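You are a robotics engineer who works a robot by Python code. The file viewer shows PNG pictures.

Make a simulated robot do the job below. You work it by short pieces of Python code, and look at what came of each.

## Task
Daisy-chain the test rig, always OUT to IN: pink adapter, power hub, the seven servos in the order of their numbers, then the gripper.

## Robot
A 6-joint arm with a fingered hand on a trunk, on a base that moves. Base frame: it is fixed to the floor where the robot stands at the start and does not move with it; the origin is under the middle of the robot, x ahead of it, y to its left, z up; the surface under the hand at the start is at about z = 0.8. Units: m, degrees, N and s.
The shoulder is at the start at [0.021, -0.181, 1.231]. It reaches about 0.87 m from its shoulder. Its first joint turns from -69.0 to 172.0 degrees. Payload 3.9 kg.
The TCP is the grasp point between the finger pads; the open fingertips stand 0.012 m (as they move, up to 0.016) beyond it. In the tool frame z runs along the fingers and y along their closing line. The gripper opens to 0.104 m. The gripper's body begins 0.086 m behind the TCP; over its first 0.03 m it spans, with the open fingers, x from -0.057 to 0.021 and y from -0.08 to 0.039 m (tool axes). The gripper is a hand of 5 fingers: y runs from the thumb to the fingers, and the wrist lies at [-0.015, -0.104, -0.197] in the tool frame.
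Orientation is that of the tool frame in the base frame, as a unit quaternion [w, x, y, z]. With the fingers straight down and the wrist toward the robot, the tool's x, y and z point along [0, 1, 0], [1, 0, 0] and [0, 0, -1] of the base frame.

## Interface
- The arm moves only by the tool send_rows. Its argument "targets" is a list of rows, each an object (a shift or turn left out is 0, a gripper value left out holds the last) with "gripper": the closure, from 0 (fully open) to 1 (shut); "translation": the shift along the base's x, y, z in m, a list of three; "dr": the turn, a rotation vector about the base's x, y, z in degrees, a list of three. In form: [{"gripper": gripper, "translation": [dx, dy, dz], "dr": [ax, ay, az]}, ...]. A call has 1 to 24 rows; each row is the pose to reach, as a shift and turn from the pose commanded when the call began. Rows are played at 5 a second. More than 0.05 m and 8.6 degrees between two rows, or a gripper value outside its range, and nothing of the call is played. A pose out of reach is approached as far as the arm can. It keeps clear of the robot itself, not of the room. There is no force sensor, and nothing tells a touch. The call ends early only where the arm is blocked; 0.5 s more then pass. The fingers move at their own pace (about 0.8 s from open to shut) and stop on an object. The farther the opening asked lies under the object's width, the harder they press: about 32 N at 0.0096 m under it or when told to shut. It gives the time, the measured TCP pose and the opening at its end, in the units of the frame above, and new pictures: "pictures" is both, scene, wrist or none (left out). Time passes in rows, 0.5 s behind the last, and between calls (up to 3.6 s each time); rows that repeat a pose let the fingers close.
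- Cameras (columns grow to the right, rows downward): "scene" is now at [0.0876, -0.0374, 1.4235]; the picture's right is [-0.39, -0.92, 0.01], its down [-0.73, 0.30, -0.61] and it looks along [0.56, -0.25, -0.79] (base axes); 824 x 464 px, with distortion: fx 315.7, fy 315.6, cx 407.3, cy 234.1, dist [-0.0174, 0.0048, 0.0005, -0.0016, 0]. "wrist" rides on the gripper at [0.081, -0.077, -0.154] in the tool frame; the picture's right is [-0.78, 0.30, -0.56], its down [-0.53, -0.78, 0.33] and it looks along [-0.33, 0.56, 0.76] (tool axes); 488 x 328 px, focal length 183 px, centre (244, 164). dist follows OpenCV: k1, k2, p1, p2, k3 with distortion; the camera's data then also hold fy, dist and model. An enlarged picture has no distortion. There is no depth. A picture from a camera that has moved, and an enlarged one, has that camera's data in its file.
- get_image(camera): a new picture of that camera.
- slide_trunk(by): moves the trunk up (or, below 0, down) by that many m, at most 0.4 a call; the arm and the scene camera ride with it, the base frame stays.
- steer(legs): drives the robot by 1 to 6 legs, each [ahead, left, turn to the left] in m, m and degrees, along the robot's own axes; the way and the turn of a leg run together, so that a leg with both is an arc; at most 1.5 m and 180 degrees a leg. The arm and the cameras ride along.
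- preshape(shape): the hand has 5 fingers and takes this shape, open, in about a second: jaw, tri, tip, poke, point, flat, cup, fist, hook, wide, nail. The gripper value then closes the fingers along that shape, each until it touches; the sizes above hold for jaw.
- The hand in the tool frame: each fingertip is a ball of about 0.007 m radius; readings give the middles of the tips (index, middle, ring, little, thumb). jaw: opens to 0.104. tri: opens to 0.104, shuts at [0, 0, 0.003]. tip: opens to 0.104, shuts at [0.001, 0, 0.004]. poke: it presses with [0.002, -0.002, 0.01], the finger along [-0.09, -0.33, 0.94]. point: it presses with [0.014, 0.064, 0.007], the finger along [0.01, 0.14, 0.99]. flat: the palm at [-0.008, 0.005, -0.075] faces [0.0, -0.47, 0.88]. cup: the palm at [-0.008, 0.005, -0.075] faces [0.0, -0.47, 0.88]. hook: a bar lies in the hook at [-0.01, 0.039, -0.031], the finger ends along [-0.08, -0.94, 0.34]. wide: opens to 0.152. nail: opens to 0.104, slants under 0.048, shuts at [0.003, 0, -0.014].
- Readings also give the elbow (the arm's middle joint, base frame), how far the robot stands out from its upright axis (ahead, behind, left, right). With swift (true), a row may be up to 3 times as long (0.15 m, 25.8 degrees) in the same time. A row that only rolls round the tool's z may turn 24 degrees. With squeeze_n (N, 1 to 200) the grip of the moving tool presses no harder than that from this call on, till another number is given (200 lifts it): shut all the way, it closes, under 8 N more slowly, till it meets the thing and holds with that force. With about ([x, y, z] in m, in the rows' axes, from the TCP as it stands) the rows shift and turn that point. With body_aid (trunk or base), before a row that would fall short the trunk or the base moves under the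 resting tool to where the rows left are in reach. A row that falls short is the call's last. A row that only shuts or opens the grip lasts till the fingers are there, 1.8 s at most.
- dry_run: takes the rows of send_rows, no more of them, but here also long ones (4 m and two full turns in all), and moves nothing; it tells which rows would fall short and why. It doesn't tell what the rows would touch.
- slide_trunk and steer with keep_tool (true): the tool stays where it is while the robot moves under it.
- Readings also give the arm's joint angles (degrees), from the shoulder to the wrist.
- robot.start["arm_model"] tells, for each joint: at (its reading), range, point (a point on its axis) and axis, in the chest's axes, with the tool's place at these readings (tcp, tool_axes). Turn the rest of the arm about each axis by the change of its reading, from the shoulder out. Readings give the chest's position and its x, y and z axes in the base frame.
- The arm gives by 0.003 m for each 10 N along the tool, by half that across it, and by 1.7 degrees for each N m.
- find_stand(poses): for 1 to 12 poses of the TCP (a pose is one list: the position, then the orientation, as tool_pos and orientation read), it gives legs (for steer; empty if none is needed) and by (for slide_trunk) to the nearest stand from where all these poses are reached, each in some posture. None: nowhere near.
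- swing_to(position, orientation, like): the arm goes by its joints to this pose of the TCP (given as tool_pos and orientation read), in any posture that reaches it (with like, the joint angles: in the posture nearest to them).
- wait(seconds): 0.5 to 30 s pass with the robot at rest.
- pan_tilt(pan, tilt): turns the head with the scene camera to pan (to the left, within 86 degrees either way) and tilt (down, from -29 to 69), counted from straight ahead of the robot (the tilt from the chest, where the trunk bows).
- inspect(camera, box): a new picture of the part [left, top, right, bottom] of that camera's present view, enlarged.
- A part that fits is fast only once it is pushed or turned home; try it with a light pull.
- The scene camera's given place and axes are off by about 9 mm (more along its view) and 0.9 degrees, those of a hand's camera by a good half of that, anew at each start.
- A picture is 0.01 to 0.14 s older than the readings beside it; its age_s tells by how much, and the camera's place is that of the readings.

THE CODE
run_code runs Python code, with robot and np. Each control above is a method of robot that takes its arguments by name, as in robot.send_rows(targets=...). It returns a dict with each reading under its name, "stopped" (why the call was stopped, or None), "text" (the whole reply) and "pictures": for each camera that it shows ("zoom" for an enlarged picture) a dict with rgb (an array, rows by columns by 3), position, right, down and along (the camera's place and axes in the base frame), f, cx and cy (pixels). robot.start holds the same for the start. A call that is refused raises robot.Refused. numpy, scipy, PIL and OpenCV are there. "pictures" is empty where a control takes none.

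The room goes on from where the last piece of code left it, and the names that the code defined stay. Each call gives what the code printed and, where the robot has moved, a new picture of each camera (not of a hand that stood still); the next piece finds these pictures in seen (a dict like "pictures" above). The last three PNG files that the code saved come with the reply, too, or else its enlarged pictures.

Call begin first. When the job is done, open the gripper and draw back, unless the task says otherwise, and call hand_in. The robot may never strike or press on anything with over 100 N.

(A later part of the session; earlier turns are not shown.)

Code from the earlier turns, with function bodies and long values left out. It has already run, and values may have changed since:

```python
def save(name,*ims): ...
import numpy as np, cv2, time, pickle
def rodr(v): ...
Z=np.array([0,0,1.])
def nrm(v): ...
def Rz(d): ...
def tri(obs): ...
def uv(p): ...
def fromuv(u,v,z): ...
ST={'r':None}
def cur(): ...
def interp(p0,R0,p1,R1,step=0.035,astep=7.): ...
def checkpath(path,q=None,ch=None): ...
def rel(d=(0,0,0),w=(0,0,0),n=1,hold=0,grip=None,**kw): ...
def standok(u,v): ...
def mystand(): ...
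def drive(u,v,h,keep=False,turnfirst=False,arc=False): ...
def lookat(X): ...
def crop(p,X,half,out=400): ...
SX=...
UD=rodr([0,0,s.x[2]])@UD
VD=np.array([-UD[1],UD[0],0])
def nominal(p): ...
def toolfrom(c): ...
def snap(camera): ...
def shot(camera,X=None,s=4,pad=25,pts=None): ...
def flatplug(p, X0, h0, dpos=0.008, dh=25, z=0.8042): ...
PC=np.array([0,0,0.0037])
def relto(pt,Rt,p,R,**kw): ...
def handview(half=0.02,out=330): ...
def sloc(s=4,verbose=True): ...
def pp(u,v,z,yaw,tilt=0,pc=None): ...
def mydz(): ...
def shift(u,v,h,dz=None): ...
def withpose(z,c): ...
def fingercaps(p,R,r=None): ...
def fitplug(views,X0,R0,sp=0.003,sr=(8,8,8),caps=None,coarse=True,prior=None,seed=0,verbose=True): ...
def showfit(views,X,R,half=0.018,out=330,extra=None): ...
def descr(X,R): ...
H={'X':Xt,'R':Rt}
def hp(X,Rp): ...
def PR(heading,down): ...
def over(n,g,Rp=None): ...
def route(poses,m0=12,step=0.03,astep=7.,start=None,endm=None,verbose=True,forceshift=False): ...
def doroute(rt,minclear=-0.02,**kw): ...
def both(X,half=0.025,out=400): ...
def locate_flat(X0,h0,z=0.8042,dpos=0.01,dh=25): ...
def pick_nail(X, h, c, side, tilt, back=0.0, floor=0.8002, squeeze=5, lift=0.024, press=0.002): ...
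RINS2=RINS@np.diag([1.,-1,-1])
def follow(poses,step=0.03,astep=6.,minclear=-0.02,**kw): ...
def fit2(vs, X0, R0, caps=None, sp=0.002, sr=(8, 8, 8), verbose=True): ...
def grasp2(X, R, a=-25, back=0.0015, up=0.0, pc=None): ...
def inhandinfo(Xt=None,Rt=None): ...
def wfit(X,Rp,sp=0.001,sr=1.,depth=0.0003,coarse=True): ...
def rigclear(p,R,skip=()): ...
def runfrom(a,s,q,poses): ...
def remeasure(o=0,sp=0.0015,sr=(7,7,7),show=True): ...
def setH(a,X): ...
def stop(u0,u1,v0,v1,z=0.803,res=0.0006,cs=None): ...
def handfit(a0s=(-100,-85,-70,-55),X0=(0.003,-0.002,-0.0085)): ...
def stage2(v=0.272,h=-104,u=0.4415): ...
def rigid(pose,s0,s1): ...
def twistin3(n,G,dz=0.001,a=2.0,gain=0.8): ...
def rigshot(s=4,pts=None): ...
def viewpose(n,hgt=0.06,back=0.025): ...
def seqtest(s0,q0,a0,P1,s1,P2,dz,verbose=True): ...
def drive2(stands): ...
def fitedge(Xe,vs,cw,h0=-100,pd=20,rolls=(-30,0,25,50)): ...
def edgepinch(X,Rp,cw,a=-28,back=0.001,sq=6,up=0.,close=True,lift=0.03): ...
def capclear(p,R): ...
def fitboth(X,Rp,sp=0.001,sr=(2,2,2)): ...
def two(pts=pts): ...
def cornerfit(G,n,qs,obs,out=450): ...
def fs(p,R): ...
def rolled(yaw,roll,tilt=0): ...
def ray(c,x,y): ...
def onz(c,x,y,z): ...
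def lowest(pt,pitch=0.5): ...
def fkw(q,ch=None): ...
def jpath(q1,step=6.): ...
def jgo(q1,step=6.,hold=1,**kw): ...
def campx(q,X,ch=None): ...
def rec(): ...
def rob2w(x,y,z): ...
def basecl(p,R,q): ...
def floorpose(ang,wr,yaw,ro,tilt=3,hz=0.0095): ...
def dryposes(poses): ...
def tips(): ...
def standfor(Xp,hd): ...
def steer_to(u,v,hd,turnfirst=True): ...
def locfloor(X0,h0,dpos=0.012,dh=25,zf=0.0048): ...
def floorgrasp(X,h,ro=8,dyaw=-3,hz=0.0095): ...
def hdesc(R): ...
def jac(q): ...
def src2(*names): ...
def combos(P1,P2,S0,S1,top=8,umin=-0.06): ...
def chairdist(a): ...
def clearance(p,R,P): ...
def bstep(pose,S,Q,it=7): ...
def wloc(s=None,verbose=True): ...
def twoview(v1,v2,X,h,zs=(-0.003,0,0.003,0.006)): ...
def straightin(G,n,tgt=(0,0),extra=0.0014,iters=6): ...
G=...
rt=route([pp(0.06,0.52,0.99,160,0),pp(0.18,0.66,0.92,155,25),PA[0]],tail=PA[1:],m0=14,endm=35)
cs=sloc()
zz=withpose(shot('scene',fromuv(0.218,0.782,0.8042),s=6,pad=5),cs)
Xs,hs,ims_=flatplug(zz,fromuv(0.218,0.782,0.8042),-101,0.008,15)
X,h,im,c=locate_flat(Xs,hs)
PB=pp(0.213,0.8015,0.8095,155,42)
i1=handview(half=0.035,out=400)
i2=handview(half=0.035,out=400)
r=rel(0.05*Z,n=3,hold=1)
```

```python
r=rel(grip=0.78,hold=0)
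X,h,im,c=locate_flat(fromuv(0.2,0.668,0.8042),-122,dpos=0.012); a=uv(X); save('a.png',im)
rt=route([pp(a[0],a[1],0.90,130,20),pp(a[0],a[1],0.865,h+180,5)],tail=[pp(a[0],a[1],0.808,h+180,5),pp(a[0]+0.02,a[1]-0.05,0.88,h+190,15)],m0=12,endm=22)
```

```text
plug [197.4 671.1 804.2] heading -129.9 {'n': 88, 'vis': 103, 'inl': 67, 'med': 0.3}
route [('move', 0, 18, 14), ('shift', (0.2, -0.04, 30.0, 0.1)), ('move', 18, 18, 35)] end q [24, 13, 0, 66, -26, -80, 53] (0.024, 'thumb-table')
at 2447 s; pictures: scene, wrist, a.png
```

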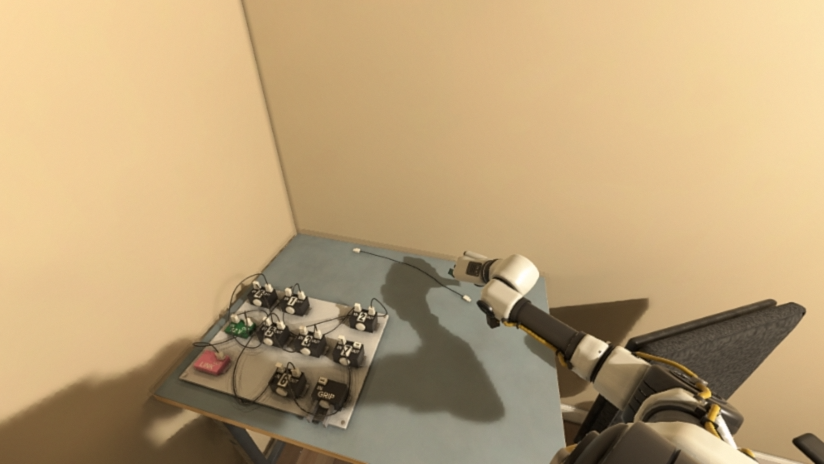

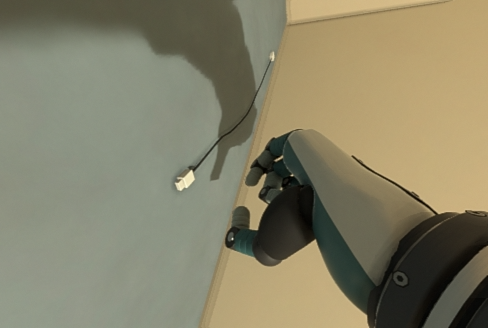

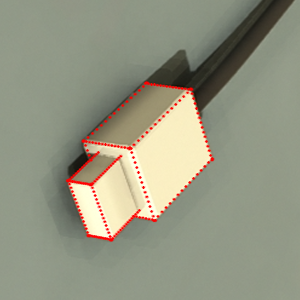

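```python
r=doroute(rt,hold=2,minclear=0.0); print(mystand(),mydz(),r['joint angles']); lookat(fromuv(0.05,0.55,0.8))
X,h,im,c=locate_flat(X,h); print(c['loc'] and c['loc']['n'])
c1=nominal(snap('wrist')); v1=withpose(shot('wrist',X,s=6,pad=5),c1)
a=uv(X)
r=follow([pp(a[0],a[1],0.8079+0.018,h+180,5)],step=0.015,hold=2)
c2=nominal(snap('wrist')); v2=withpose(shot('wrist',X,s=6,pad=5),c2)
Xf,Rf=twoview(v1,v2,X,h); save('a.png',showfit([v1,v2],Xf,Rf,0.02,330))
cs=sloc(verbose=False); zz=withpose(shot('scene',X,s=6,pad=5),cs); Xs,hs,ims_=flatplug(zz,X,h,0.006,10); save('b.png',ims_)
```

```text
stand (0.198, -0.039, 30.0) 0.097 tool moved mm [ 2.  -2.1  0.2] J [33.9, 13.6, 0.0, 48.8, -25.2, -71.2, 67.1]
(0.198, -0.039, 30.0) 0.09653465346534645 [33.9, 13.6, 0.0, 48.8, -25.2, -71.2, 67.1]
plug [199.9 672.8 804.2] heading -129.3 {'n': 82, 'vis': 97, 'inl': 62, 'med': 0.21}
None
-0.003 plug uv [201.1 672.9 802.4] heading -128.1 pitchdown 1.7 roll 2.9 {'n': 132, 'vis': 192, 'inl': 114, 'med': 0.24}
0 plug uv [198.9 672.5 806. ] heading -127.4 pitchdown 3.3 roll 1.4 {'n': 139, 'vis': 190, 'inl': 116, 'med': 0.3}
0.003 plug uv [198.6 672.4 806.5] heading -127.3 pitchdown 3.5 roll 1.2 {'n': 138, 'vis': 190, 'inl': 119, 'med': 0.31}
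0.006 plug uv [198.6 672.4 806.5] heading -127.3 pitchdown 3.5 roll 1.2 {'n': 136, 'vis': 190, 'inl': 117, 'med': 0.29}
plug [198.  669.5 804.2] heading -130.2 {'n': 97, 'vis': 103, 'inl': 76, 'med': 0.26}
at 2458 s; pictures: scene, wrist, a.png, b.png
```

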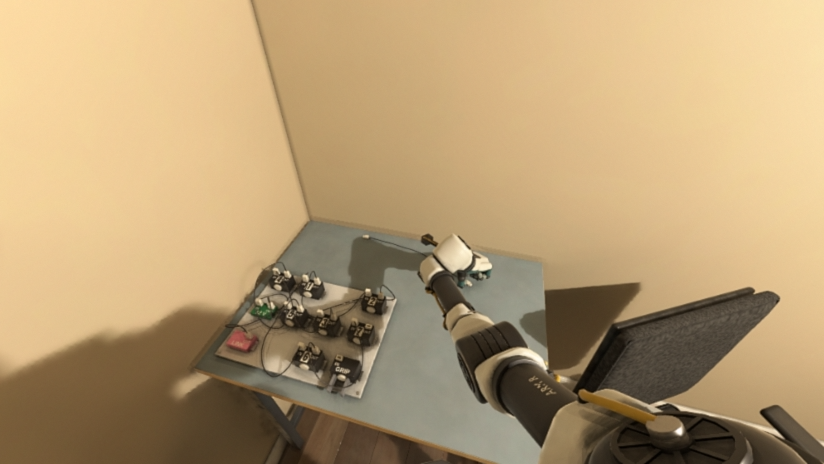

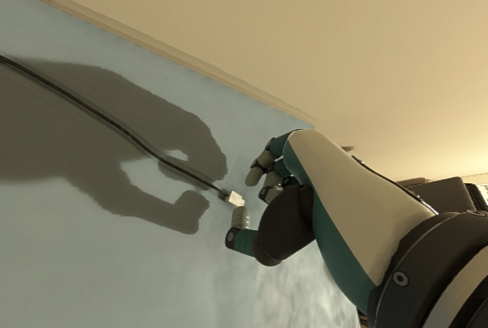

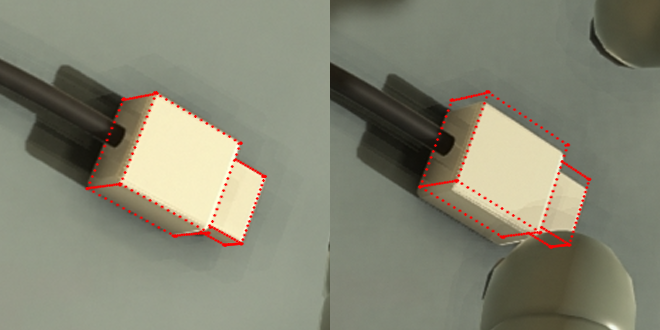

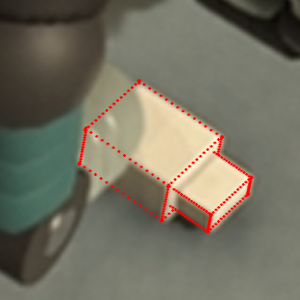

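```python
X2,h2,im,c=locate_flat(X,h,z=0.8042,dpos=0.004,dh=8)
d=nrm(X2-v2['position']); zs=[]
for dz in (-0.003,0,0.003):
    Xs_,Rs_,info=fitplug([v2],X2+d*dz/d[2],Rz(h2),sp=0.0002,sr=(0.5,0.5,1),caps=fingercaps(*toolfrom(c2)),verbose=False,coarse=False); print(descr(Xs_,Rs_),info); zs.append(Xs_[2])
zp=float(np.clip(np.median(zs),0.803,0.8055))
X2,h2,im,c=locate_flat(X2,h2,z=zp,dpos=0.003,dh=5)
im2=pick_nail(X2,h2,c,-1,7,floor=zp-0.0044,back=0.0005,lift=0.012); save('a.png',np.concatenate([im,im2],1))
r=rel(0.025*Z,n=5,hold=1); print(r['grip_width'])
im=handfit(a0s=(-100,-90,-80),X0=(0.003,-0.002,-0.009)); save('b.png',im)
```

```text
plug [199.6 671.8 804.2] heading -129.3 {'n': 66, 'vis': 97, 'inl': 52, 'med': 0.22}
plug uv [200.7 671.9 803. ] heading -128.5 pitchdown 1.8 roll -0.6 {'n': 62, 'vis': 82, 'inl': 56, 'med': 0.2}
plug uv [199.5 671.8 804.3] heading -129.3 pitchdown -0.0 roll -0.9 {'n': 63, 'vis': 83, 'inl': 51, 'med': 0.21}
plug uv [198.5 671.6 805.6] heading -129.1 pitchdown 0.4 roll 1.6 {'n': 69, 'vis': 82, 'inl': 60, 'med': 0.27}
plug [199.5 671.8 804.3] heading -129.3 {'n': 66, 'vis': 97, 'inl': 52, 'med': 0.24}
down: read-target [ 0.2 -0.3  0.4]
width [0.0077] 0.0088 [0.0044, 0.0073, -0.0139] [0.003, -0.016, -0.0158]
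0.008
{'n': 53, 'vis': 60, 'inl': 49, 'med': 0.1} [0.79, 0.71, 0.68]
in tool [  3.2  -2.7 -11.9] a -82.9 yaw 2.1 roll 6.0 | tips in plug frame [-0.5  9.5  2.4] [  0.7 -13.5   1.8] w 0.008
at 2464 s; pictures: scene, wrist, a.png, b.png
```

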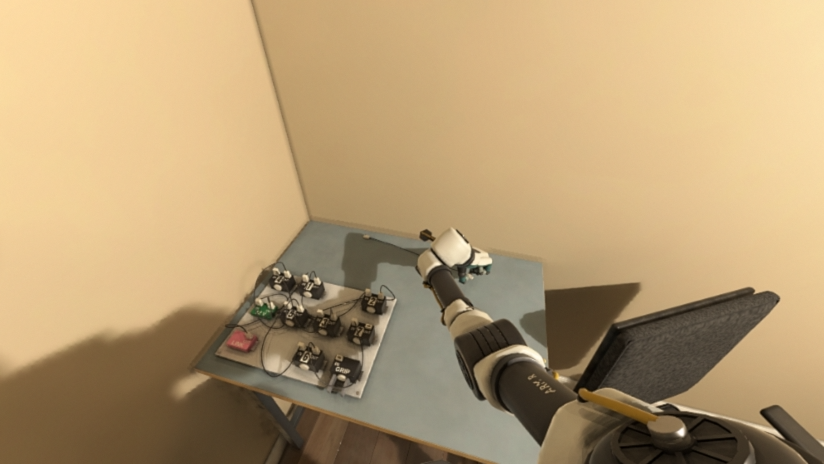

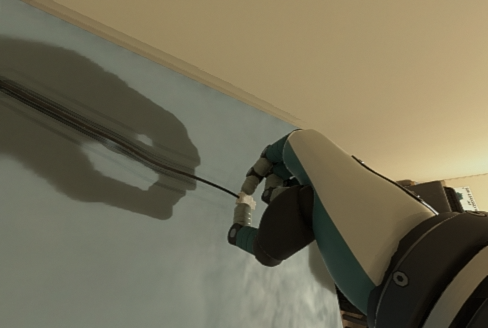

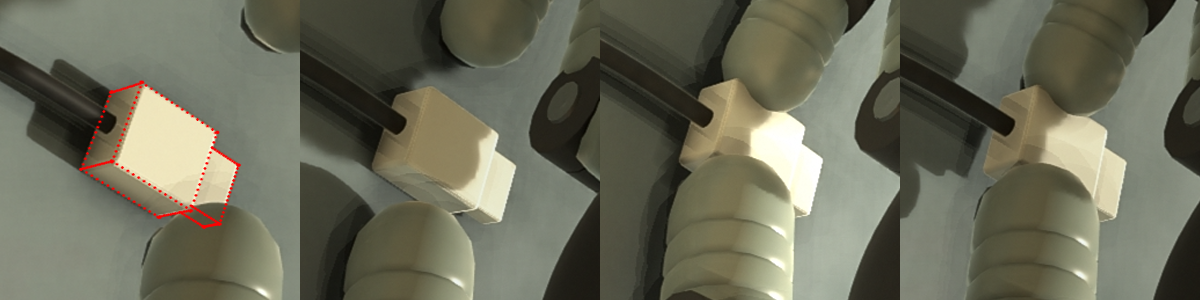

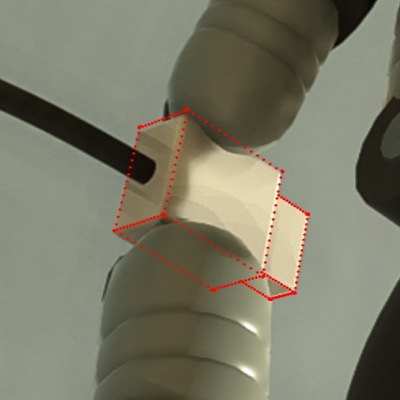

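```python
LIFT=[pp(0.27,0.64,0.91,62,18),pp(0.27,0.62,1.03,80,35),pp(0.21,0.62,1.14,100,47),pp(0.18,0.62,1.215,108,50)]
rt=route(LIFT,m0=12,endm=12)
if rt:
    (pe,se,qe)=rt['end']; s1=(0.24,-0.285,20); b=rigid(pe,se,s1); print(np.round(uv(b[0]),3))
    LAY=[pp(0.14,0.41,1.215,108,50),pp(0.12,0.385,1.20,108,50),pp(0.13,0.38,1.16,105,50),pp(0.25,0.345,1.08,88,38),pp(0.33,0.33,1.01,82,28),pp(0.40,0.315,0.92,78,15)]
    for hh in (20,25,30):
        s1=(0.24,-0.285,hh); b=rigid(pe,se,s1); print(hh,np.round(uv(b[0]),3),runfrom(b,np.array(list(s1)+[se[3]]),qe,LAY)[:2])
```

```text
route [('move', 0, 17, 18)] end q [42, 8, 0, 98, -38, -96, -29] (0.075, 'thumb-table')
[0.349 0.372 1.208]
20 [0.349 0.372 1.208] (np.float64(7.081185446893352), array([  4.3875,  24.0486,   0.    ,  98.9536,  -7.1976, -78.9099,  30.3072]))
25 [0.291 0.379 1.208] (np.float64(13.52480776108741), array([ -3.4873,  33.2899,   0.    , 103.0854,  -1.6107, -79.2804,  40.2521]))
30 [0.233 0.381 1.208] (np.float64(15.529221115919356), array([-14.1524,  44.7869,   0.    , 107.0569,   4.7615, -77.6897,  53.8538]))
at 2464 s; pictures: none, as the robot has not moved
```

```python
ims=[]
for pose in LIFT:
    r=follow([pose],step=0.02,astep=5); print(r['grip_width'],r['joint angles']); ims.append(handview(out=300))
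    if r['grip_width']<0.004: break
save('a.png',np.concatenate(ims,1))
```

```text
0.0079 [22.0, 20.3, 0.0, 72.8, -20.2, -84.2, 46.2]
0.0079 [23.5, 19.3, 0.0, 90.0, -28.7, -96.0, 15.0]
0.0073 [33.2, 11.2, 0.0, 96.1, -38.1, -93.9, -15.7]
0.0076 [42.3, 7.3, 0.0, 97.4, -39.3, -95.9, -29.6]
at 2472 s; pictures: scene, wrist, a.png
```

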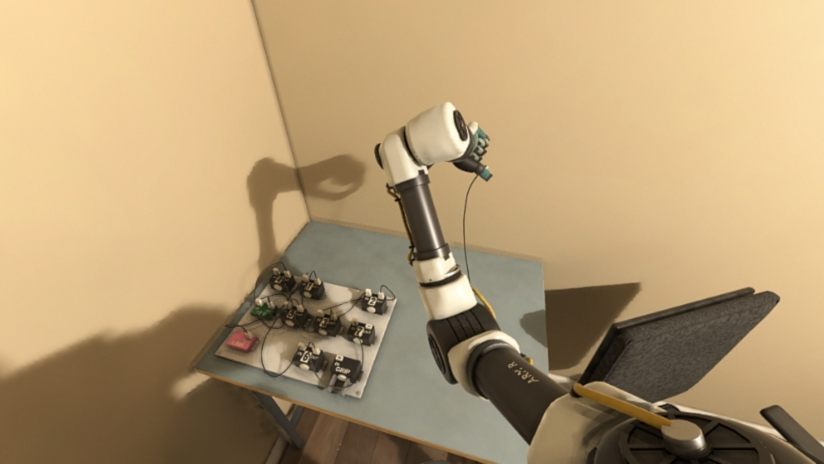

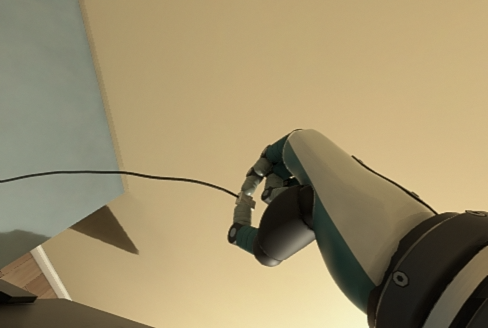

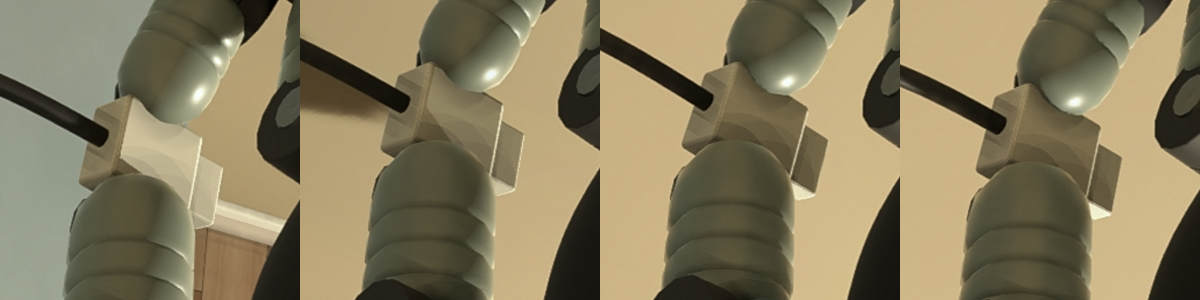

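```python
r=drive(0.24,-0.28,27,arc=True); print(r['grip_width'],mystand(),uv(cur()[0]))
r=follow([pp(0.15,0.44,1.21,108,50)],step=0.02,astep=5,hold=3); print(r['joint angles'])
lookat(fromuv(0.15,0.4,0.9))
```

```text
0.0076 (0.246, -0.284, 27.0) [0.2691 0.3854 1.2064]
[55.1, -0.6, 0.0, 68.5, -45.7, -82.3, -19.7]
at 2482 s; pictures: scene, wrist
```

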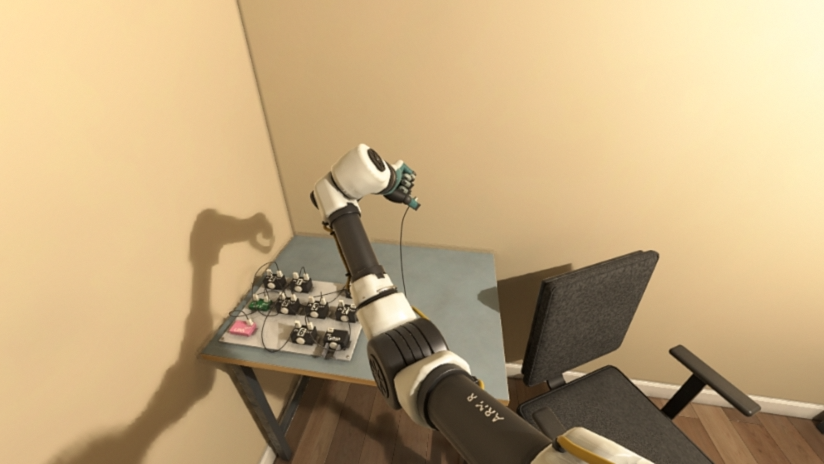

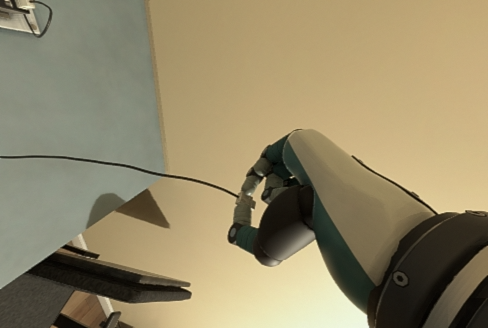

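```python
LAY=[pp(0.125,0.425,1.20,108,50),pp(0.135,0.42,1.16,105,50),pp(0.25,0.375,1.08,88,38),pp(0.33,0.35,1.01,82,28),pp(0.40,0.33,0.92,78,15)]
r=follow(LAY[:3],step=0.02,astep=5,hold=1); print(r['grip_width'],r['joint angles']); save('a.png',snap('wrist')['rgb'])
```

```text
0.0076 [33.6, 6.3, 0.0, 86.5, -40.2, -93.4, 1.2]
at 2488 s; pictures: scene, wrist, a.png
```

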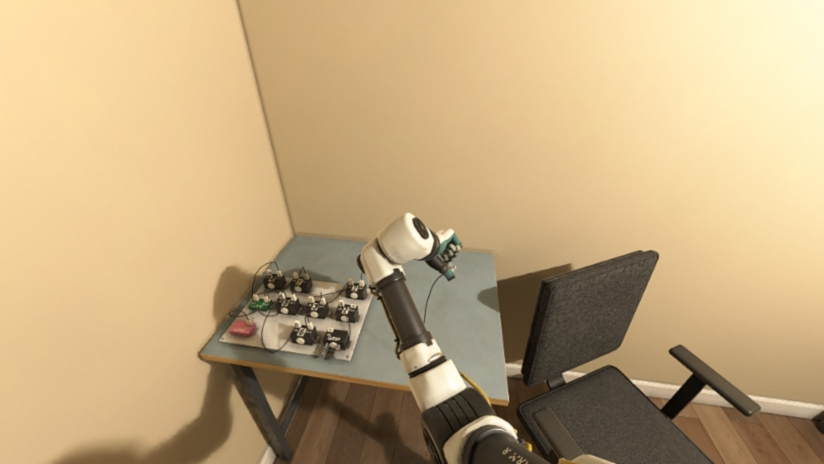

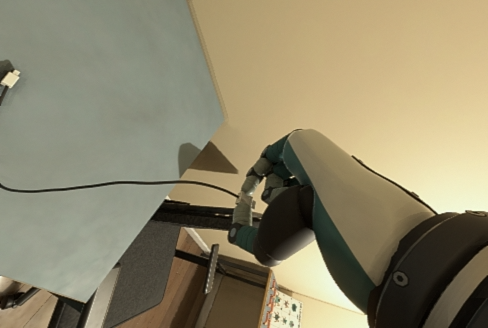

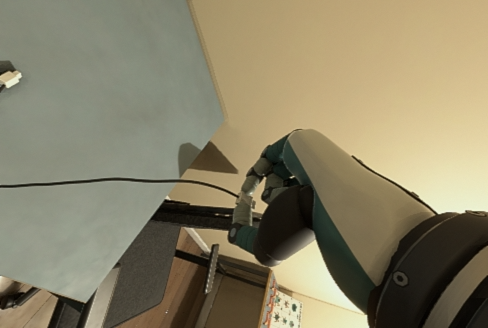

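```python
wb=nominal(snap('wrist')); print(onz(wb,10,78,0.805),onz(wb,0,187,0.85))
r=follow([pp(0.34,0.375,1.03,82,28)],step=0.02,astep=5,hold=1); print(r['grip_width'],r['joint angles']); save('a.png',snap('wrist')['rgb'])
r=follow([pp(0.395,0.35,0.93,78,15)],step=0.02,astep=5,hold=1); print(r['grip_width'],r['joint angles'])
im=handfit(a0s=(-100,-90,-80),X0=(0.003,-0.002,-0.011)); save('b.png',im)
```

```text
[0.1215 0.4107 0.805 ] [0.1974 0.3165 0.85  ]
0.0076 [20.7, 23.0, 0.0, 96.5, -17.8, -95.3, 15.8]
0.0076 [0.3, 35.4, 0.0, 99.4, 0.2, -79.7, 40.6]
{'n': 40, 'vis': 68, 'inl': 28, 'med': 0.34} [0.31, 0.29, 0.25]
in tool [  4.5  -1.8 -13. ] a -88.5 yaw -7.5 roll 7.3 | tips in plug frame [-1.3  8.1  1.2] [  4.9 -13.7  -0.5] w 0.0076
at 2494 s; pictures: scene, wrist, a.png, b.png
```

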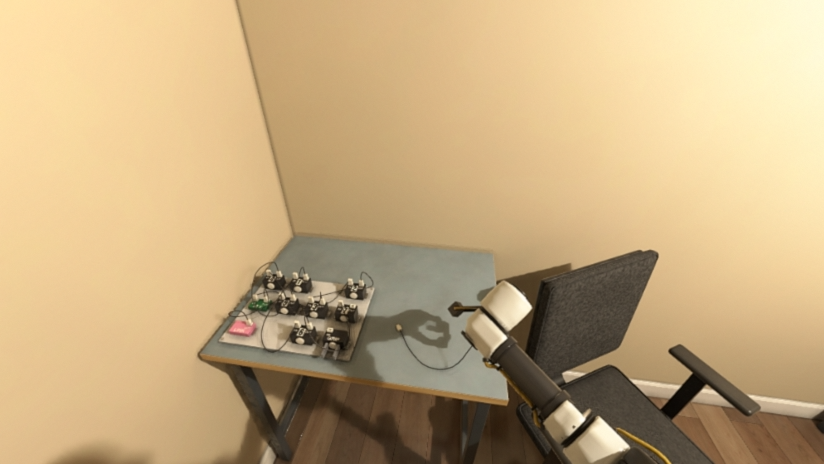

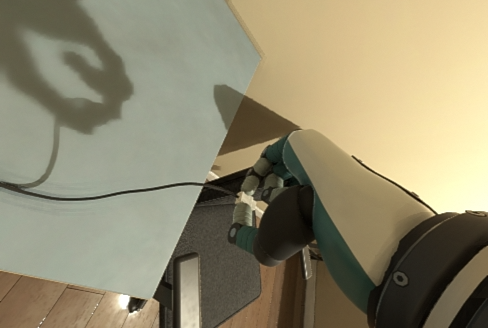

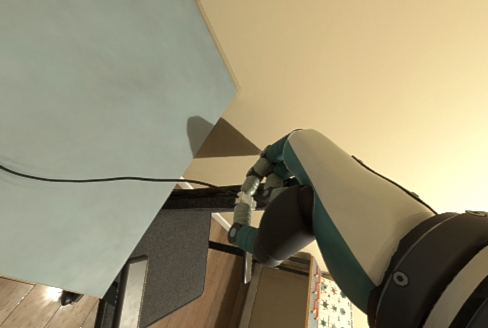

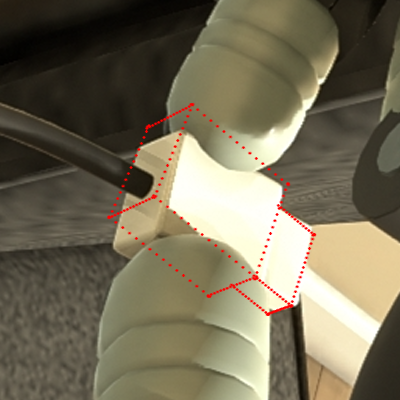

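```python
setH(-84,[0.0032,-0.0025,-0.0115])
VS=0.33
pt,Rt=hp(fromuv(0.4415,VS,0.7975),PR(-100,18)); print(checkpath(interp(*cur(),pt,Rt,0.02,5)))
r=follow([pp(0.435,VS+0.01,0.88,79,6),(pt+0.025*Z,Rt)],step=0.015,astep=5,hold=1); print(r['grip_width'])
im=stop(0.0,0.5,0.22,0.5,z=0.803,res=0.0006); save('a.png',im)
```

```text
{'ok': True, 'n': 7, 'q': array([-15.,  42.,   0.,  82.,  26., -33.,  48.]), 'margin': np.float64(41.9), 'clear': (0.028, 'thumb-table'), 'jump': np.float64(7.0)}
0.0076
at 2496 s; pictures: scene, wrist, a.png
```

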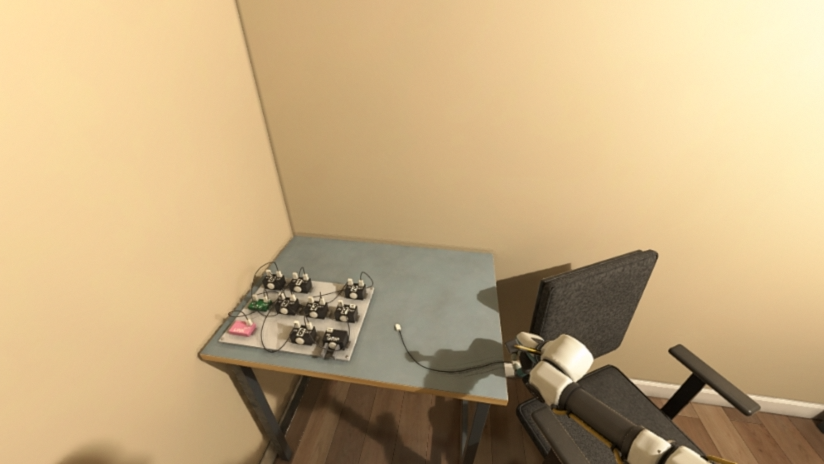

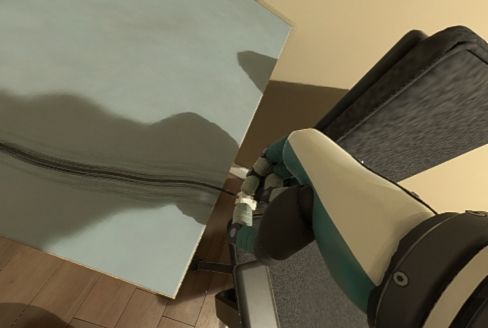

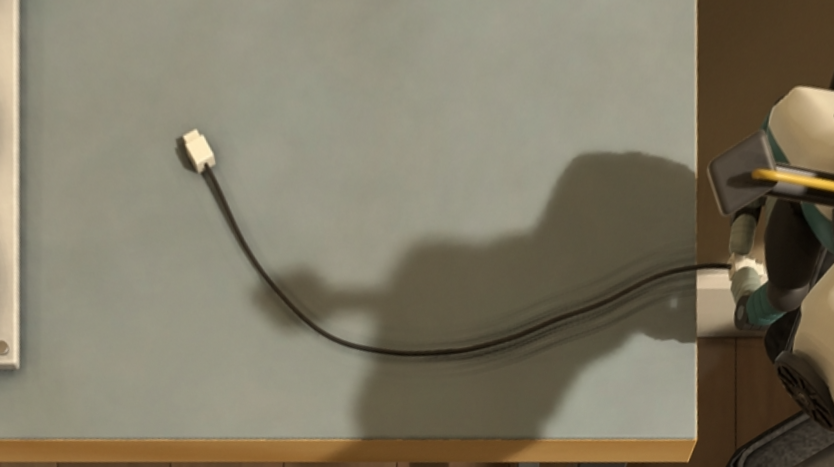

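```python
VS=0.297
pt,Rt=hp(fromuv(0.4425,VS,0.7975),PR(-103,18))
r=follow([(pt+0.02*Z,Rt)],step=0.01,astep=5,hold=1)
c=wloc(verbose=False); p,R=toolfrom(c)
relto(pt,Rt,p,R,step=0.008,hold=2); save('b.png',snap('wrist')['rgb'])
stage2(VS,-103)
r=follow([pp(0.435,VS+0.005,0.85,77,30,PC)],hold=2)
vs,cr,cw=both(fromuv(0.44,VS,0.793),0.035,400); save('a.png',np.concatenate([x['rgb'] for x in cr],1)); print(mystand())
```

```text
route [('move', 0, 7, 32)] end q [-1, 18, 0, 76, -33, -69, 40] (0.015, 'thumb-table')
loc [None, (26, 0.07)]
(0.246, -0.283, 27.0)
at 2510 s; pictures: scene, wrist, b.png, a.png
```

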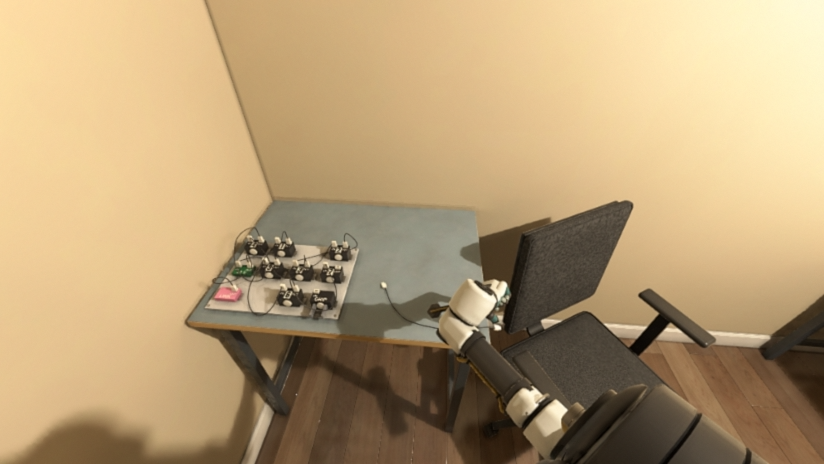

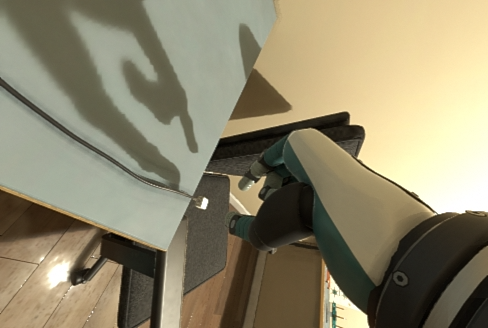

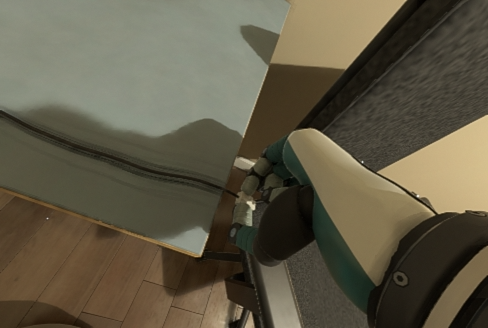

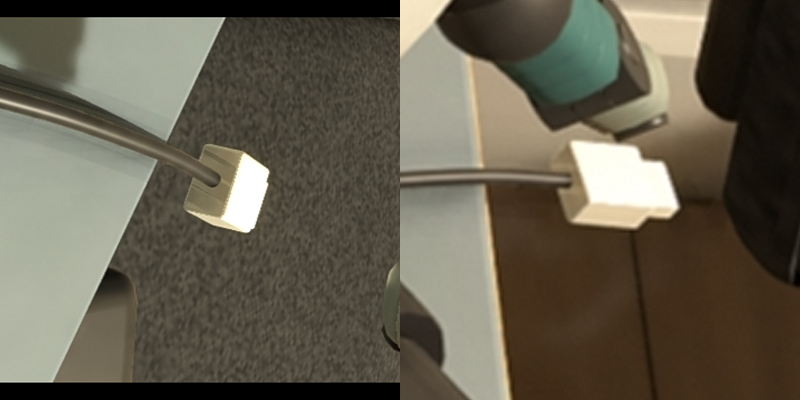

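```python
Xe,res_=tri([(cr[0],228,188),(cr[1],205,185)]); print(uv(Xe),res_)
caps=fingercaps(*toolfrom(cw)); outs=[]
for ro in (-10,5,20):
    outs.append(fit2(vs,Xe,PR(-92,18)@rodr([np.radians(ro),0,0]),caps,sp=0.003,sr=(12,10,10)))
save('a.png',np.concatenate([o[3] for o in outs],0))
X,Rp,off,_=outs[1]
for a_ in (-22,-28,-35,-45):
    pg,Rg=grasp2(X+off,Rp,a_,-0.0015); print(a_,'cap',round(capclear(pg,Rg),4),rigclear(pg,Rg),checkpath(interp(*cur(),pg,Rg,0.02,5)))
```

```text
[0.4408 0.2992 0.7964] [0.0012 0.0012]
plug uv [441.  300.  796.8] heading -88.6 pitchdown 18.1 roll 4.4 off [-1.1 -2.4 -0. ] {'n': 150, 'vis': 171, 'inl': 138, 'med': 0.13}
plug uv [441.  300.  796.8] heading -88.6 pitchdown 18.1 roll 4.4 off [-1.1 -2.4 -0. ] {'n': 150, 'vis': 171, 'inl': 138, 'med': 0.13}
plug uv [441.  300.  796.8] heading -88.6 pitchdown 18.1 roll 4.4 off [-1.1 -2.4 -0. ] {'n': 150, 'vis': 171, 'inl': 138, 'med': 0.13}
-22 cap 0.0025 (0.008, 'thumb-table') {'ok': True, 'n': 5, 'q': array([ -5.,  16.,   0.,  73., -52., -60.,  40.]), 'margin': np.float64(35.3), 'clear': (0.008, 'thumb-table'), 'jump': np.float64(6.6)}
-28 cap 0.0039 (0.0121, 'thumb-table') {'ok': True, 'n': 4, 'q': array([ -7.,  18.,   0.,  78., -44., -58.,  39.]), 'margin': np.float64(40.4), 'clear': (0.012, 'thumb-table'), 'jump': np.float64(6.3)}
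-35 cap 0.0055 (0.0163, 'thumb-table') {'ok': True, 'n': 3, 'q': array([ -9.,  21.,   0.,  83., -35., -57.,  39.]), 'margin': np.float64(44.1), 'clear': (0.017, 'thumb-table'), 'jump': np.float64(7.2)}
-45 cap 0.0075 (0.0219, 'thumb-table') {'ok': True, 'n': 3, 'q': array([-13.,  26.,   0.,  88., -23., -54.,  41.]), 'margin': np.float64(45.9), 'clear': (0.022, 'thumb-table'), 'jump': np.float64(7.9)}
at 2510 s; pictures: a.png
```

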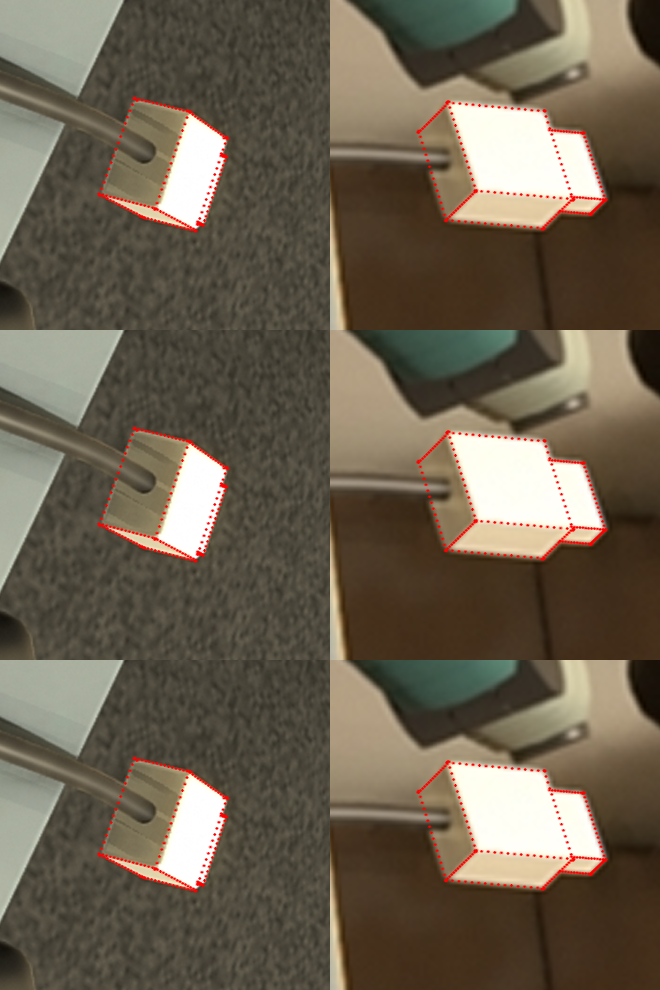

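```python
n='7O'; A_=-31
pg,Rg=grasp2(X,Rp,A_,-0.0015); H['X']=Rg.T@(X-pg); H['R']=Rg.T@Rp
P2=[over(n,0.05,RINS2),over(n,0.02,RINS2),over(n,0.0,RINS2)]; print(rigclear(*P2[-1]))
s0=np.array(list(mystand())+[mydz()]); qn=np.array(ST['r']['joint angles'],float)
res=[]
for (ue,ve) in [(0.38,0.26),(0.40,0.25),(0.40,0.28),(0.42,0.27),(0.42,0.24),(0.44,0.25)]:
    P1=[(pg,Rg),(pg+0.04*Z,Rg),pp(0.425,0.29,0.88,98,25),pp(ue,ve,0.965,118,0)]
    m1,q1,a=runfrom(cur(),s0,qn,P1)
    for s1 in [(u,v,hh) for u in (0.18,0.21,0.24,0.27) for v in (-0.05,-0.08,-0.11) for hh in (58,62,66,70) if standok(u,v)]:
        b=rigid(a,s0,s1); ub=uv(b[0])
        if not(-0.02<ub[0]<0.05 and 0.40<ub[1]<0.47): continue
        m2,q2,_=runfrom(b,np.array(list(s1)+[s0[3]]),q1,P2)
        res.append((int(min(m1,m2)),(ue,ve),s1,np.round(ub,2).tolist(),int(m1),int(m2),np.round(q2).astype(int).tolist()))
res.sort(key=lambda x:-x[5]-x[0])
for x in res[:10]: print(x)
```

```text
(0.0341, 'index-7I')
(-1, (0.38, 0.26), (0.18, -0.08, 58), [0.02, 0.46, 0.95], -1, -1, [-1, 52, 0, 80, 98, -66, -31])
(-1, (0.38, 0.26), (0.18, -0.11, 58), [0.02, 0.43, 0.95], -1, -1, [6, 50, 0, 71, 97, -71, -36])
(-1, (0.38, 0.26), (0.21, -0.08, 58), [0.05, 0.46, 0.95], -1, -1, [5, 47, 0, 77, 92, -70, -30])
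(-1, (0.38, 0.26), (0.21, -0.08, 62), [0.01, 0.44, 0.95], -1, -1, [-3, 54, 0, 80, 100, -62, -31])
(-1, (0.38, 0.26), (0.21, -0.11, 58), [0.05, 0.43, 0.95], -1, -1, [12, 46, 0, 67, 91, -74, -35])
(-1, (0.38, 0.26), (0.21, -0.11, 62), [0.01, 0.41, 0.95], -1, -1, [4, 52, 0, 70, 100, -68, -35])
(-1, (0.38, 0.26), (0.24, -0.05, 66), [0.0, 0.46, 0.95], -1, -1, [-10, 57, 0, 86, 102, -54, -25])
(-1, (0.38, 0.26), (0.24, -0.08, 62), [0.04, 0.44, 0.95], -1, -1, [4, 49, 0, 76, 94, -66, -29])
(-1, (0.38, 0.26), (0.24, -0.08, 66), [0.0, 0.43, 0.95], -1, -1, [-4, 56, 0, 78, 103, -59, -30])
(-1, (0.38, 0.26), (0.24, -0.11, 62), [0.04, 0.41, 0.95], -1, -1, [11, 48, 0, 66, 93, -71, -34])
at 2510 s; pictures: none, as the robot has not moved
```

```python
res=[]
for s0 in [np.array(list(mystand())+[mydz()]),np.array([0.24,-0.285,20,mydz()]),np.array([0.27,-0.285,24,mydz()])]:
  q=qn; sn=np.array(list(mystand())+[mydz()])
  for t in np.linspace(0,1,8)[1:]:
      Q,m=bstep(cur(),np.array([sn+(s0-sn)*t]),q[None]); q=Q[0]
  for (ue,ve,ye) in [(0.38,0.28,113),(0.40,0.28,113),(0.42,0.29,113),(0.40,0.30,113),(0.38,0.30,105),(0.44,0.29,113)]:
    P1=[(pg,Rg),(pg+0.04*Z,Rg),pp(0.425,0.30,0.88,96,25),pp(ue,ve,0.955,ye,0)]
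    m1,q1,a=runfrom(cur(),s0,q,P1)
    if m1<10: continue
    for s1 in [(u,v,hh) for u in (0.18,0.21,0.24,0.27) for v in (-0.05,-0.08,-0.11) for hh in (54,58,62,66,70) if standok(u,v)]:
        b=rigid(a,s0,s1); ub=uv(b[0])
        if not(-0.02<ub[0]<0.05 and 0.40<ub[1]<0.47): continue
        m2,q2,_=runfrom(b,np.array(list(s1)+[s0[3]]),q1,P2)
        res.append((int(min(m1,m2)),np.round(s0[:3],2).tolist(),(ue,ve,ye),s1,np.round(ub,2).tolist(),int(m1),int(m2),np.round(q2).astype(int).tolist()))
res.sort(key=lambda x:-x[6]-x[0])
for x in res[:10]: print(x)
```

```text
(29, [0.24, -0.28, 20.0], (0.4, 0.3, 113), (0.27, -0.11, 62), [-0.0, 0.43, 0.94], 29, 39, [18, 44, 0, 61, 87, -74, -35])
(29, [0.24, -0.28, 20.0], (0.4, 0.3, 113), (0.24, -0.11, 58), [0.01, 0.45, 0.94], 29, 38, [19, 42, 0, 63, 85, -76, -35])
(29, [0.24, -0.28, 20.0], (0.4, 0.3, 113), (0.27, -0.08, 62), [-0.0, 0.46, 0.94], 29, 38, [11, 44, 0, 72, 88, -70, -29])
(29, [0.24, -0.28, 20.0], (0.4, 0.3, 113), (0.18, -0.11, 54), [-0.01, 0.47, 0.94], 29, 37, [13, 44, 0, 68, 89, -77, -36])
(29, [0.24, -0.28, 20.0], (0.38, 0.3, 105), (0.24, -0.11, 58), [-0.01, 0.44, 0.94], 29, 36, [19, 42, 0, 63, 85, -76, -35])
(29, [0.24, -0.28, 20.0], (0.38, 0.3, 105), (0.27, -0.08, 58), [0.02, 0.47, 0.94], 29, 36, [18, 38, 0, 68, 81, -75, -30])
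(29, [0.24, -0.28, 20.0], (0.38, 0.3, 105), (0.27, -0.11, 62), [-0.02, 0.42, 0.94], 29, 36, [18, 44, 0, 61, 87, -74, -35])
(29, [0.24, -0.28, 20.0], (0.38, 0.28, 113), (0.27, -0.11, 62), [-0.0, 0.41, 0.94], 29, 35, [18, 44, 0, 61, 87, -74, -35])
(29, [0.24, -0.28, 20.0], (0.4, 0.28, 113), (0.27, -0.11, 58), [0.05, 0.44, 0.94], 29, 35, [25, 38, 0, 56, 80, -78, -37])
(29, [0.24, -0.28, 20.0], (0.4, 0.28, 113), (0.27, -0.11, 62), [0.01, 0.42, 0.94], 29, 35, [18, 44, 0, 61, 87, -74, -35])
at 2510 s; pictures: none, as the robot has not moved
```

```python
shift(0.24,-0.285,20); lookat(fromuv(0.2,0.35,0.8)); rel(hold=1)
vs,cr,cw=both(X,0.035,400); caps=fingercaps(*toolfrom(cw))
X,Rp,off,im0=fit2(vs,X,Rp,caps,sp=0.002,sr=(3,3,3))
im=edgepinch(X,Rp,cw,A_,back=-0.0015,sq=5.5,close=False); 
sv_=shot('scene',X,s=6,pad=5)
save('a.png',np.concatenate([im0,im,crop(withpose(sv_,sloc(verbose=False)),X,0.035,330)['rgb']],1)); inhandinfo()
```

```text
stand (0.245, -0.288, 20.2) 0.096 tool moved mm [0.9 3.3 0.5] J [3.8, 16.7, 0.0, 87.0, -26.7, -73.2, 28.2]
loc [None, (26, 0.07)]
plug uv [440.8 300.8 798.1] heading -88.6 pitchdown 18.1 roll 4.4 off [-1.3 -4.1  0. ] {'n': 154, 'vis': 171, 'inl': 141, 'med': 0.15}
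err [-1.2 -0.7 -0.6] [-0.   0.   0.1] 47 76
err [ 2.   0.9 -0.2] [-0.  -0.   0.1] 44 75
err [ 0.5 -0.4 -0.6] [-0.1  0.   0. ] 47 75
err [-1.3 -1.   0.2] [-0.  -0.   0.1] 46 75
in tool [0.3 1.  3.6] a -31.0 yaw -0.1 roll -0.0 | tips in plug frame [ 0.1 18.2 -0.2] [ -0.7 -20.9   0.3] w 0.0244
at 2519 s; pictures: scene, wrist, a.png
```

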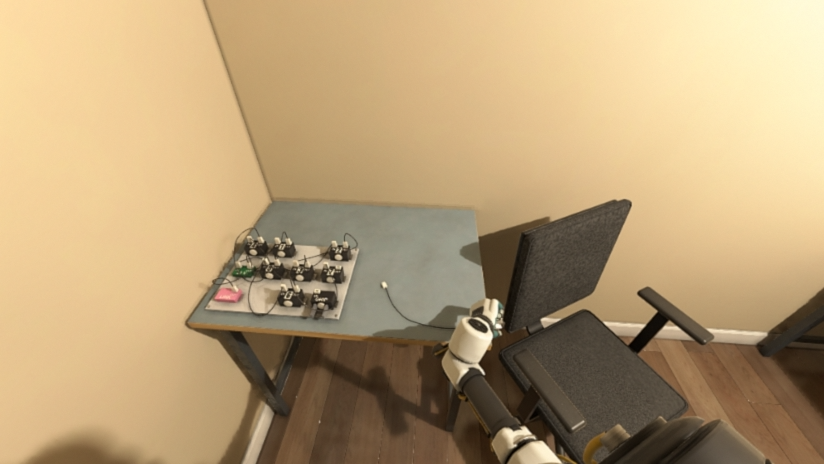

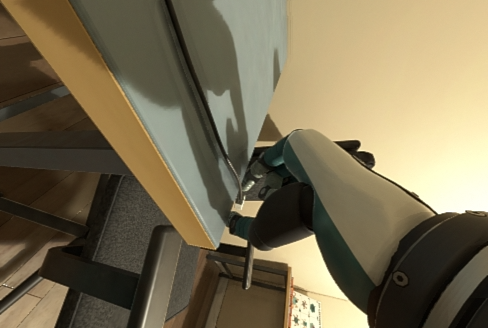

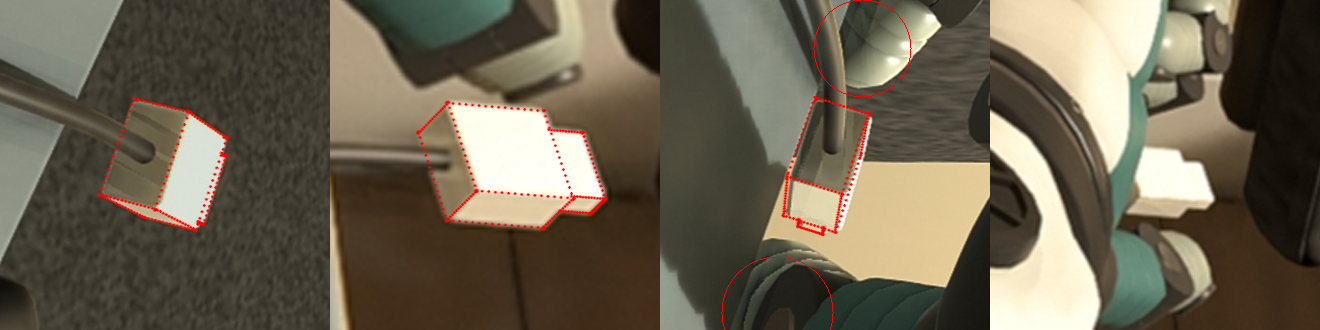

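```python
rel(0.0008*Rp[:,0]); X2,_,p,R,v,info=wfit(X,Rp,sp=0.0007); H['X']=R.T@(X2-p); H['R']=R.T@Rp; inhandinfo()
r=rel(grip=1.0,hold=4,squeeze_n=5.5); print(r['grip_width'],r['fingertips'][0],r['fingertips'][4])
r=rel(0.035*Z+0.003*UD,n=4,hold=0); print(r['grip_width']); i1=handview(out=330)
assert r['grip_width']>0.006
r=follow([pp(0.425,0.305,0.88,96,25),pp(0.40,0.295,0.955,113,0)],step=0.03,astep=7); print(r['grip_width']); i2=handview(out=330)
save('b.png',np.concatenate([i1,i2],1))
assert r['grip_width']>0.006
r=drive(0.25,-0.10,61,arc=True); print(r['grip_width'],mystand(),uv(cur()[0]))
r=follow([over(n,0.05,RINS2),over(n,0.024,RINS2)],step=0.025,astep=7); print(r['grip_width'],r['joint angles'])
lookat(SX[n]*0.6+0.4*fromuv(-0.18,0.42,0.84))
G=remeasure(); save('a.png',G['im']); print(descr(G['X'],G['Rp']),np.round(uv(G['tip']-SX[n])*1000,1))
```

```text
in tool [-0.5  1.   3.6] a -31.0 yaw -0.1 roll 0.0 | tips in plug frame [-0.3 18.2 -0.9] [ -1.1 -20.9  -0.4] w 0.0244
0.006 [0.0004, 0.0109, 0.004] [0.0001, -0.0113, 0.0033]
0.006
Traceback (most recent call last):
  File "code557", line 4, in <module>
    assert r['grip_width']>0.006
           ^^^^^^^^^^^^^^^^^^^^^
AssertionError
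at 2522 s; pictures: scene, wrist, 10491_zoom.png, 10495_zoom.png
```

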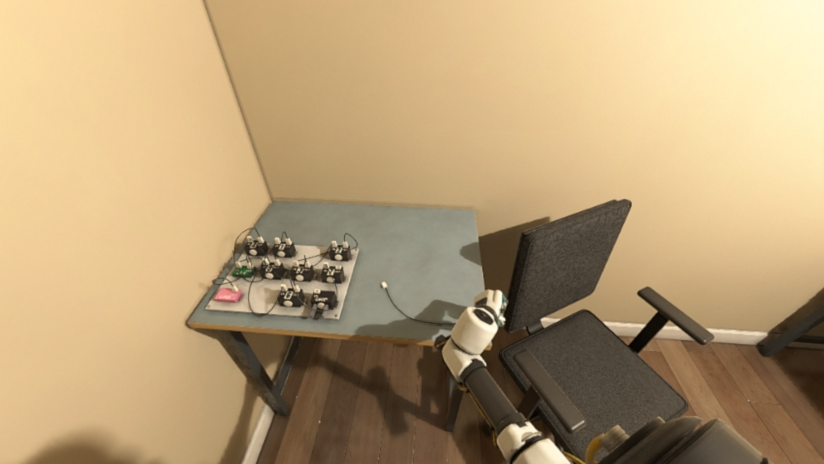

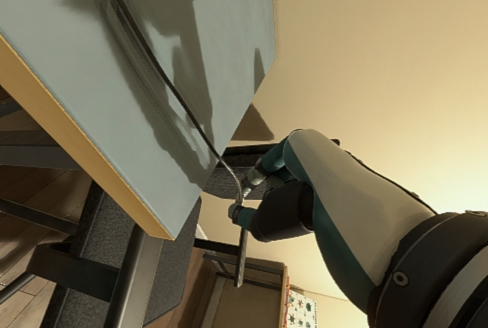

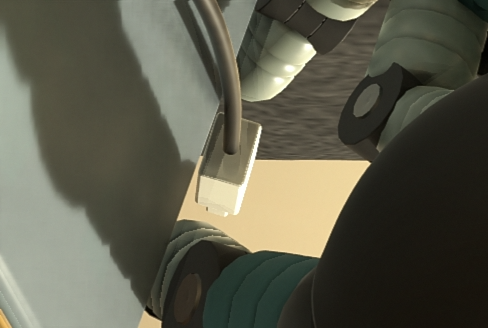

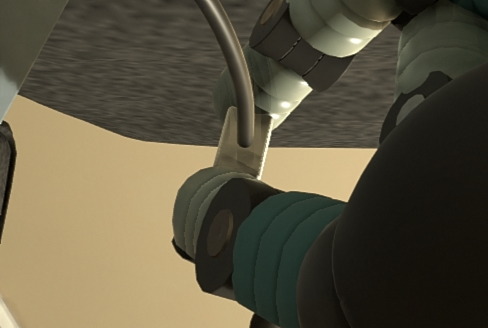

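```python
r=follow([pp(0.425,0.305,0.88,96,25),pp(0.40,0.295,0.955,113,0)],step=0.03,astep=7); print(r['grip_width'],r['fingertips'][0],r['fingertips'][4]); i2=handview(out=330)
save('b.png',np.concatenate([i1,i2],1))
assert r['grip_width']>0.003
r=drive(0.25,-0.10,61,arc=True); print(r['grip_width'],mystand(),uv(cur()[0]))
r=follow([over(n,0.05,RINS2),over(n,0.026,RINS2)],step=0.025,astep=7); print(r['grip_width'],r['joint angles'])
lookat(SX[n]*0.6+0.4*fromuv(-0.18,0.42,0.84))
G=remeasure(); save('a.png',G['im']); print(descr(G['X'],G['Rp']),np.round(uv(G['tip']-SX[n])*1000,1))
```

```text
0.0048 [0.0004, 0.0109, 0.004] [0.0006, -0.0128, 0.0032]
0.0048 (0.244, -0.093, 60.6) [-0.0089  0.4523  0.9413]
0.0055 [7.9, 49.5, 0.0, 77.3, 92.5, -69.9, -26.1]
{'n': 61, 'vis': 96, 'inl': 54, 'med': 0.18}
in tool [-2.1  2.1  6.3] a -30.3 yaw -1.2 roll 4.4 | tips in plug frame [-3.5  8.7 -0.3] [ -3.4 -15.   -1.5] w 0.0055
plug uv [-22.6 429.1 885.1] heading -125.1 pitchdown 88.8 roll -1.1 [-1.4 -0.3 21.3]
at 2530 s; pictures: scene, wrist, b.png, a.png
```

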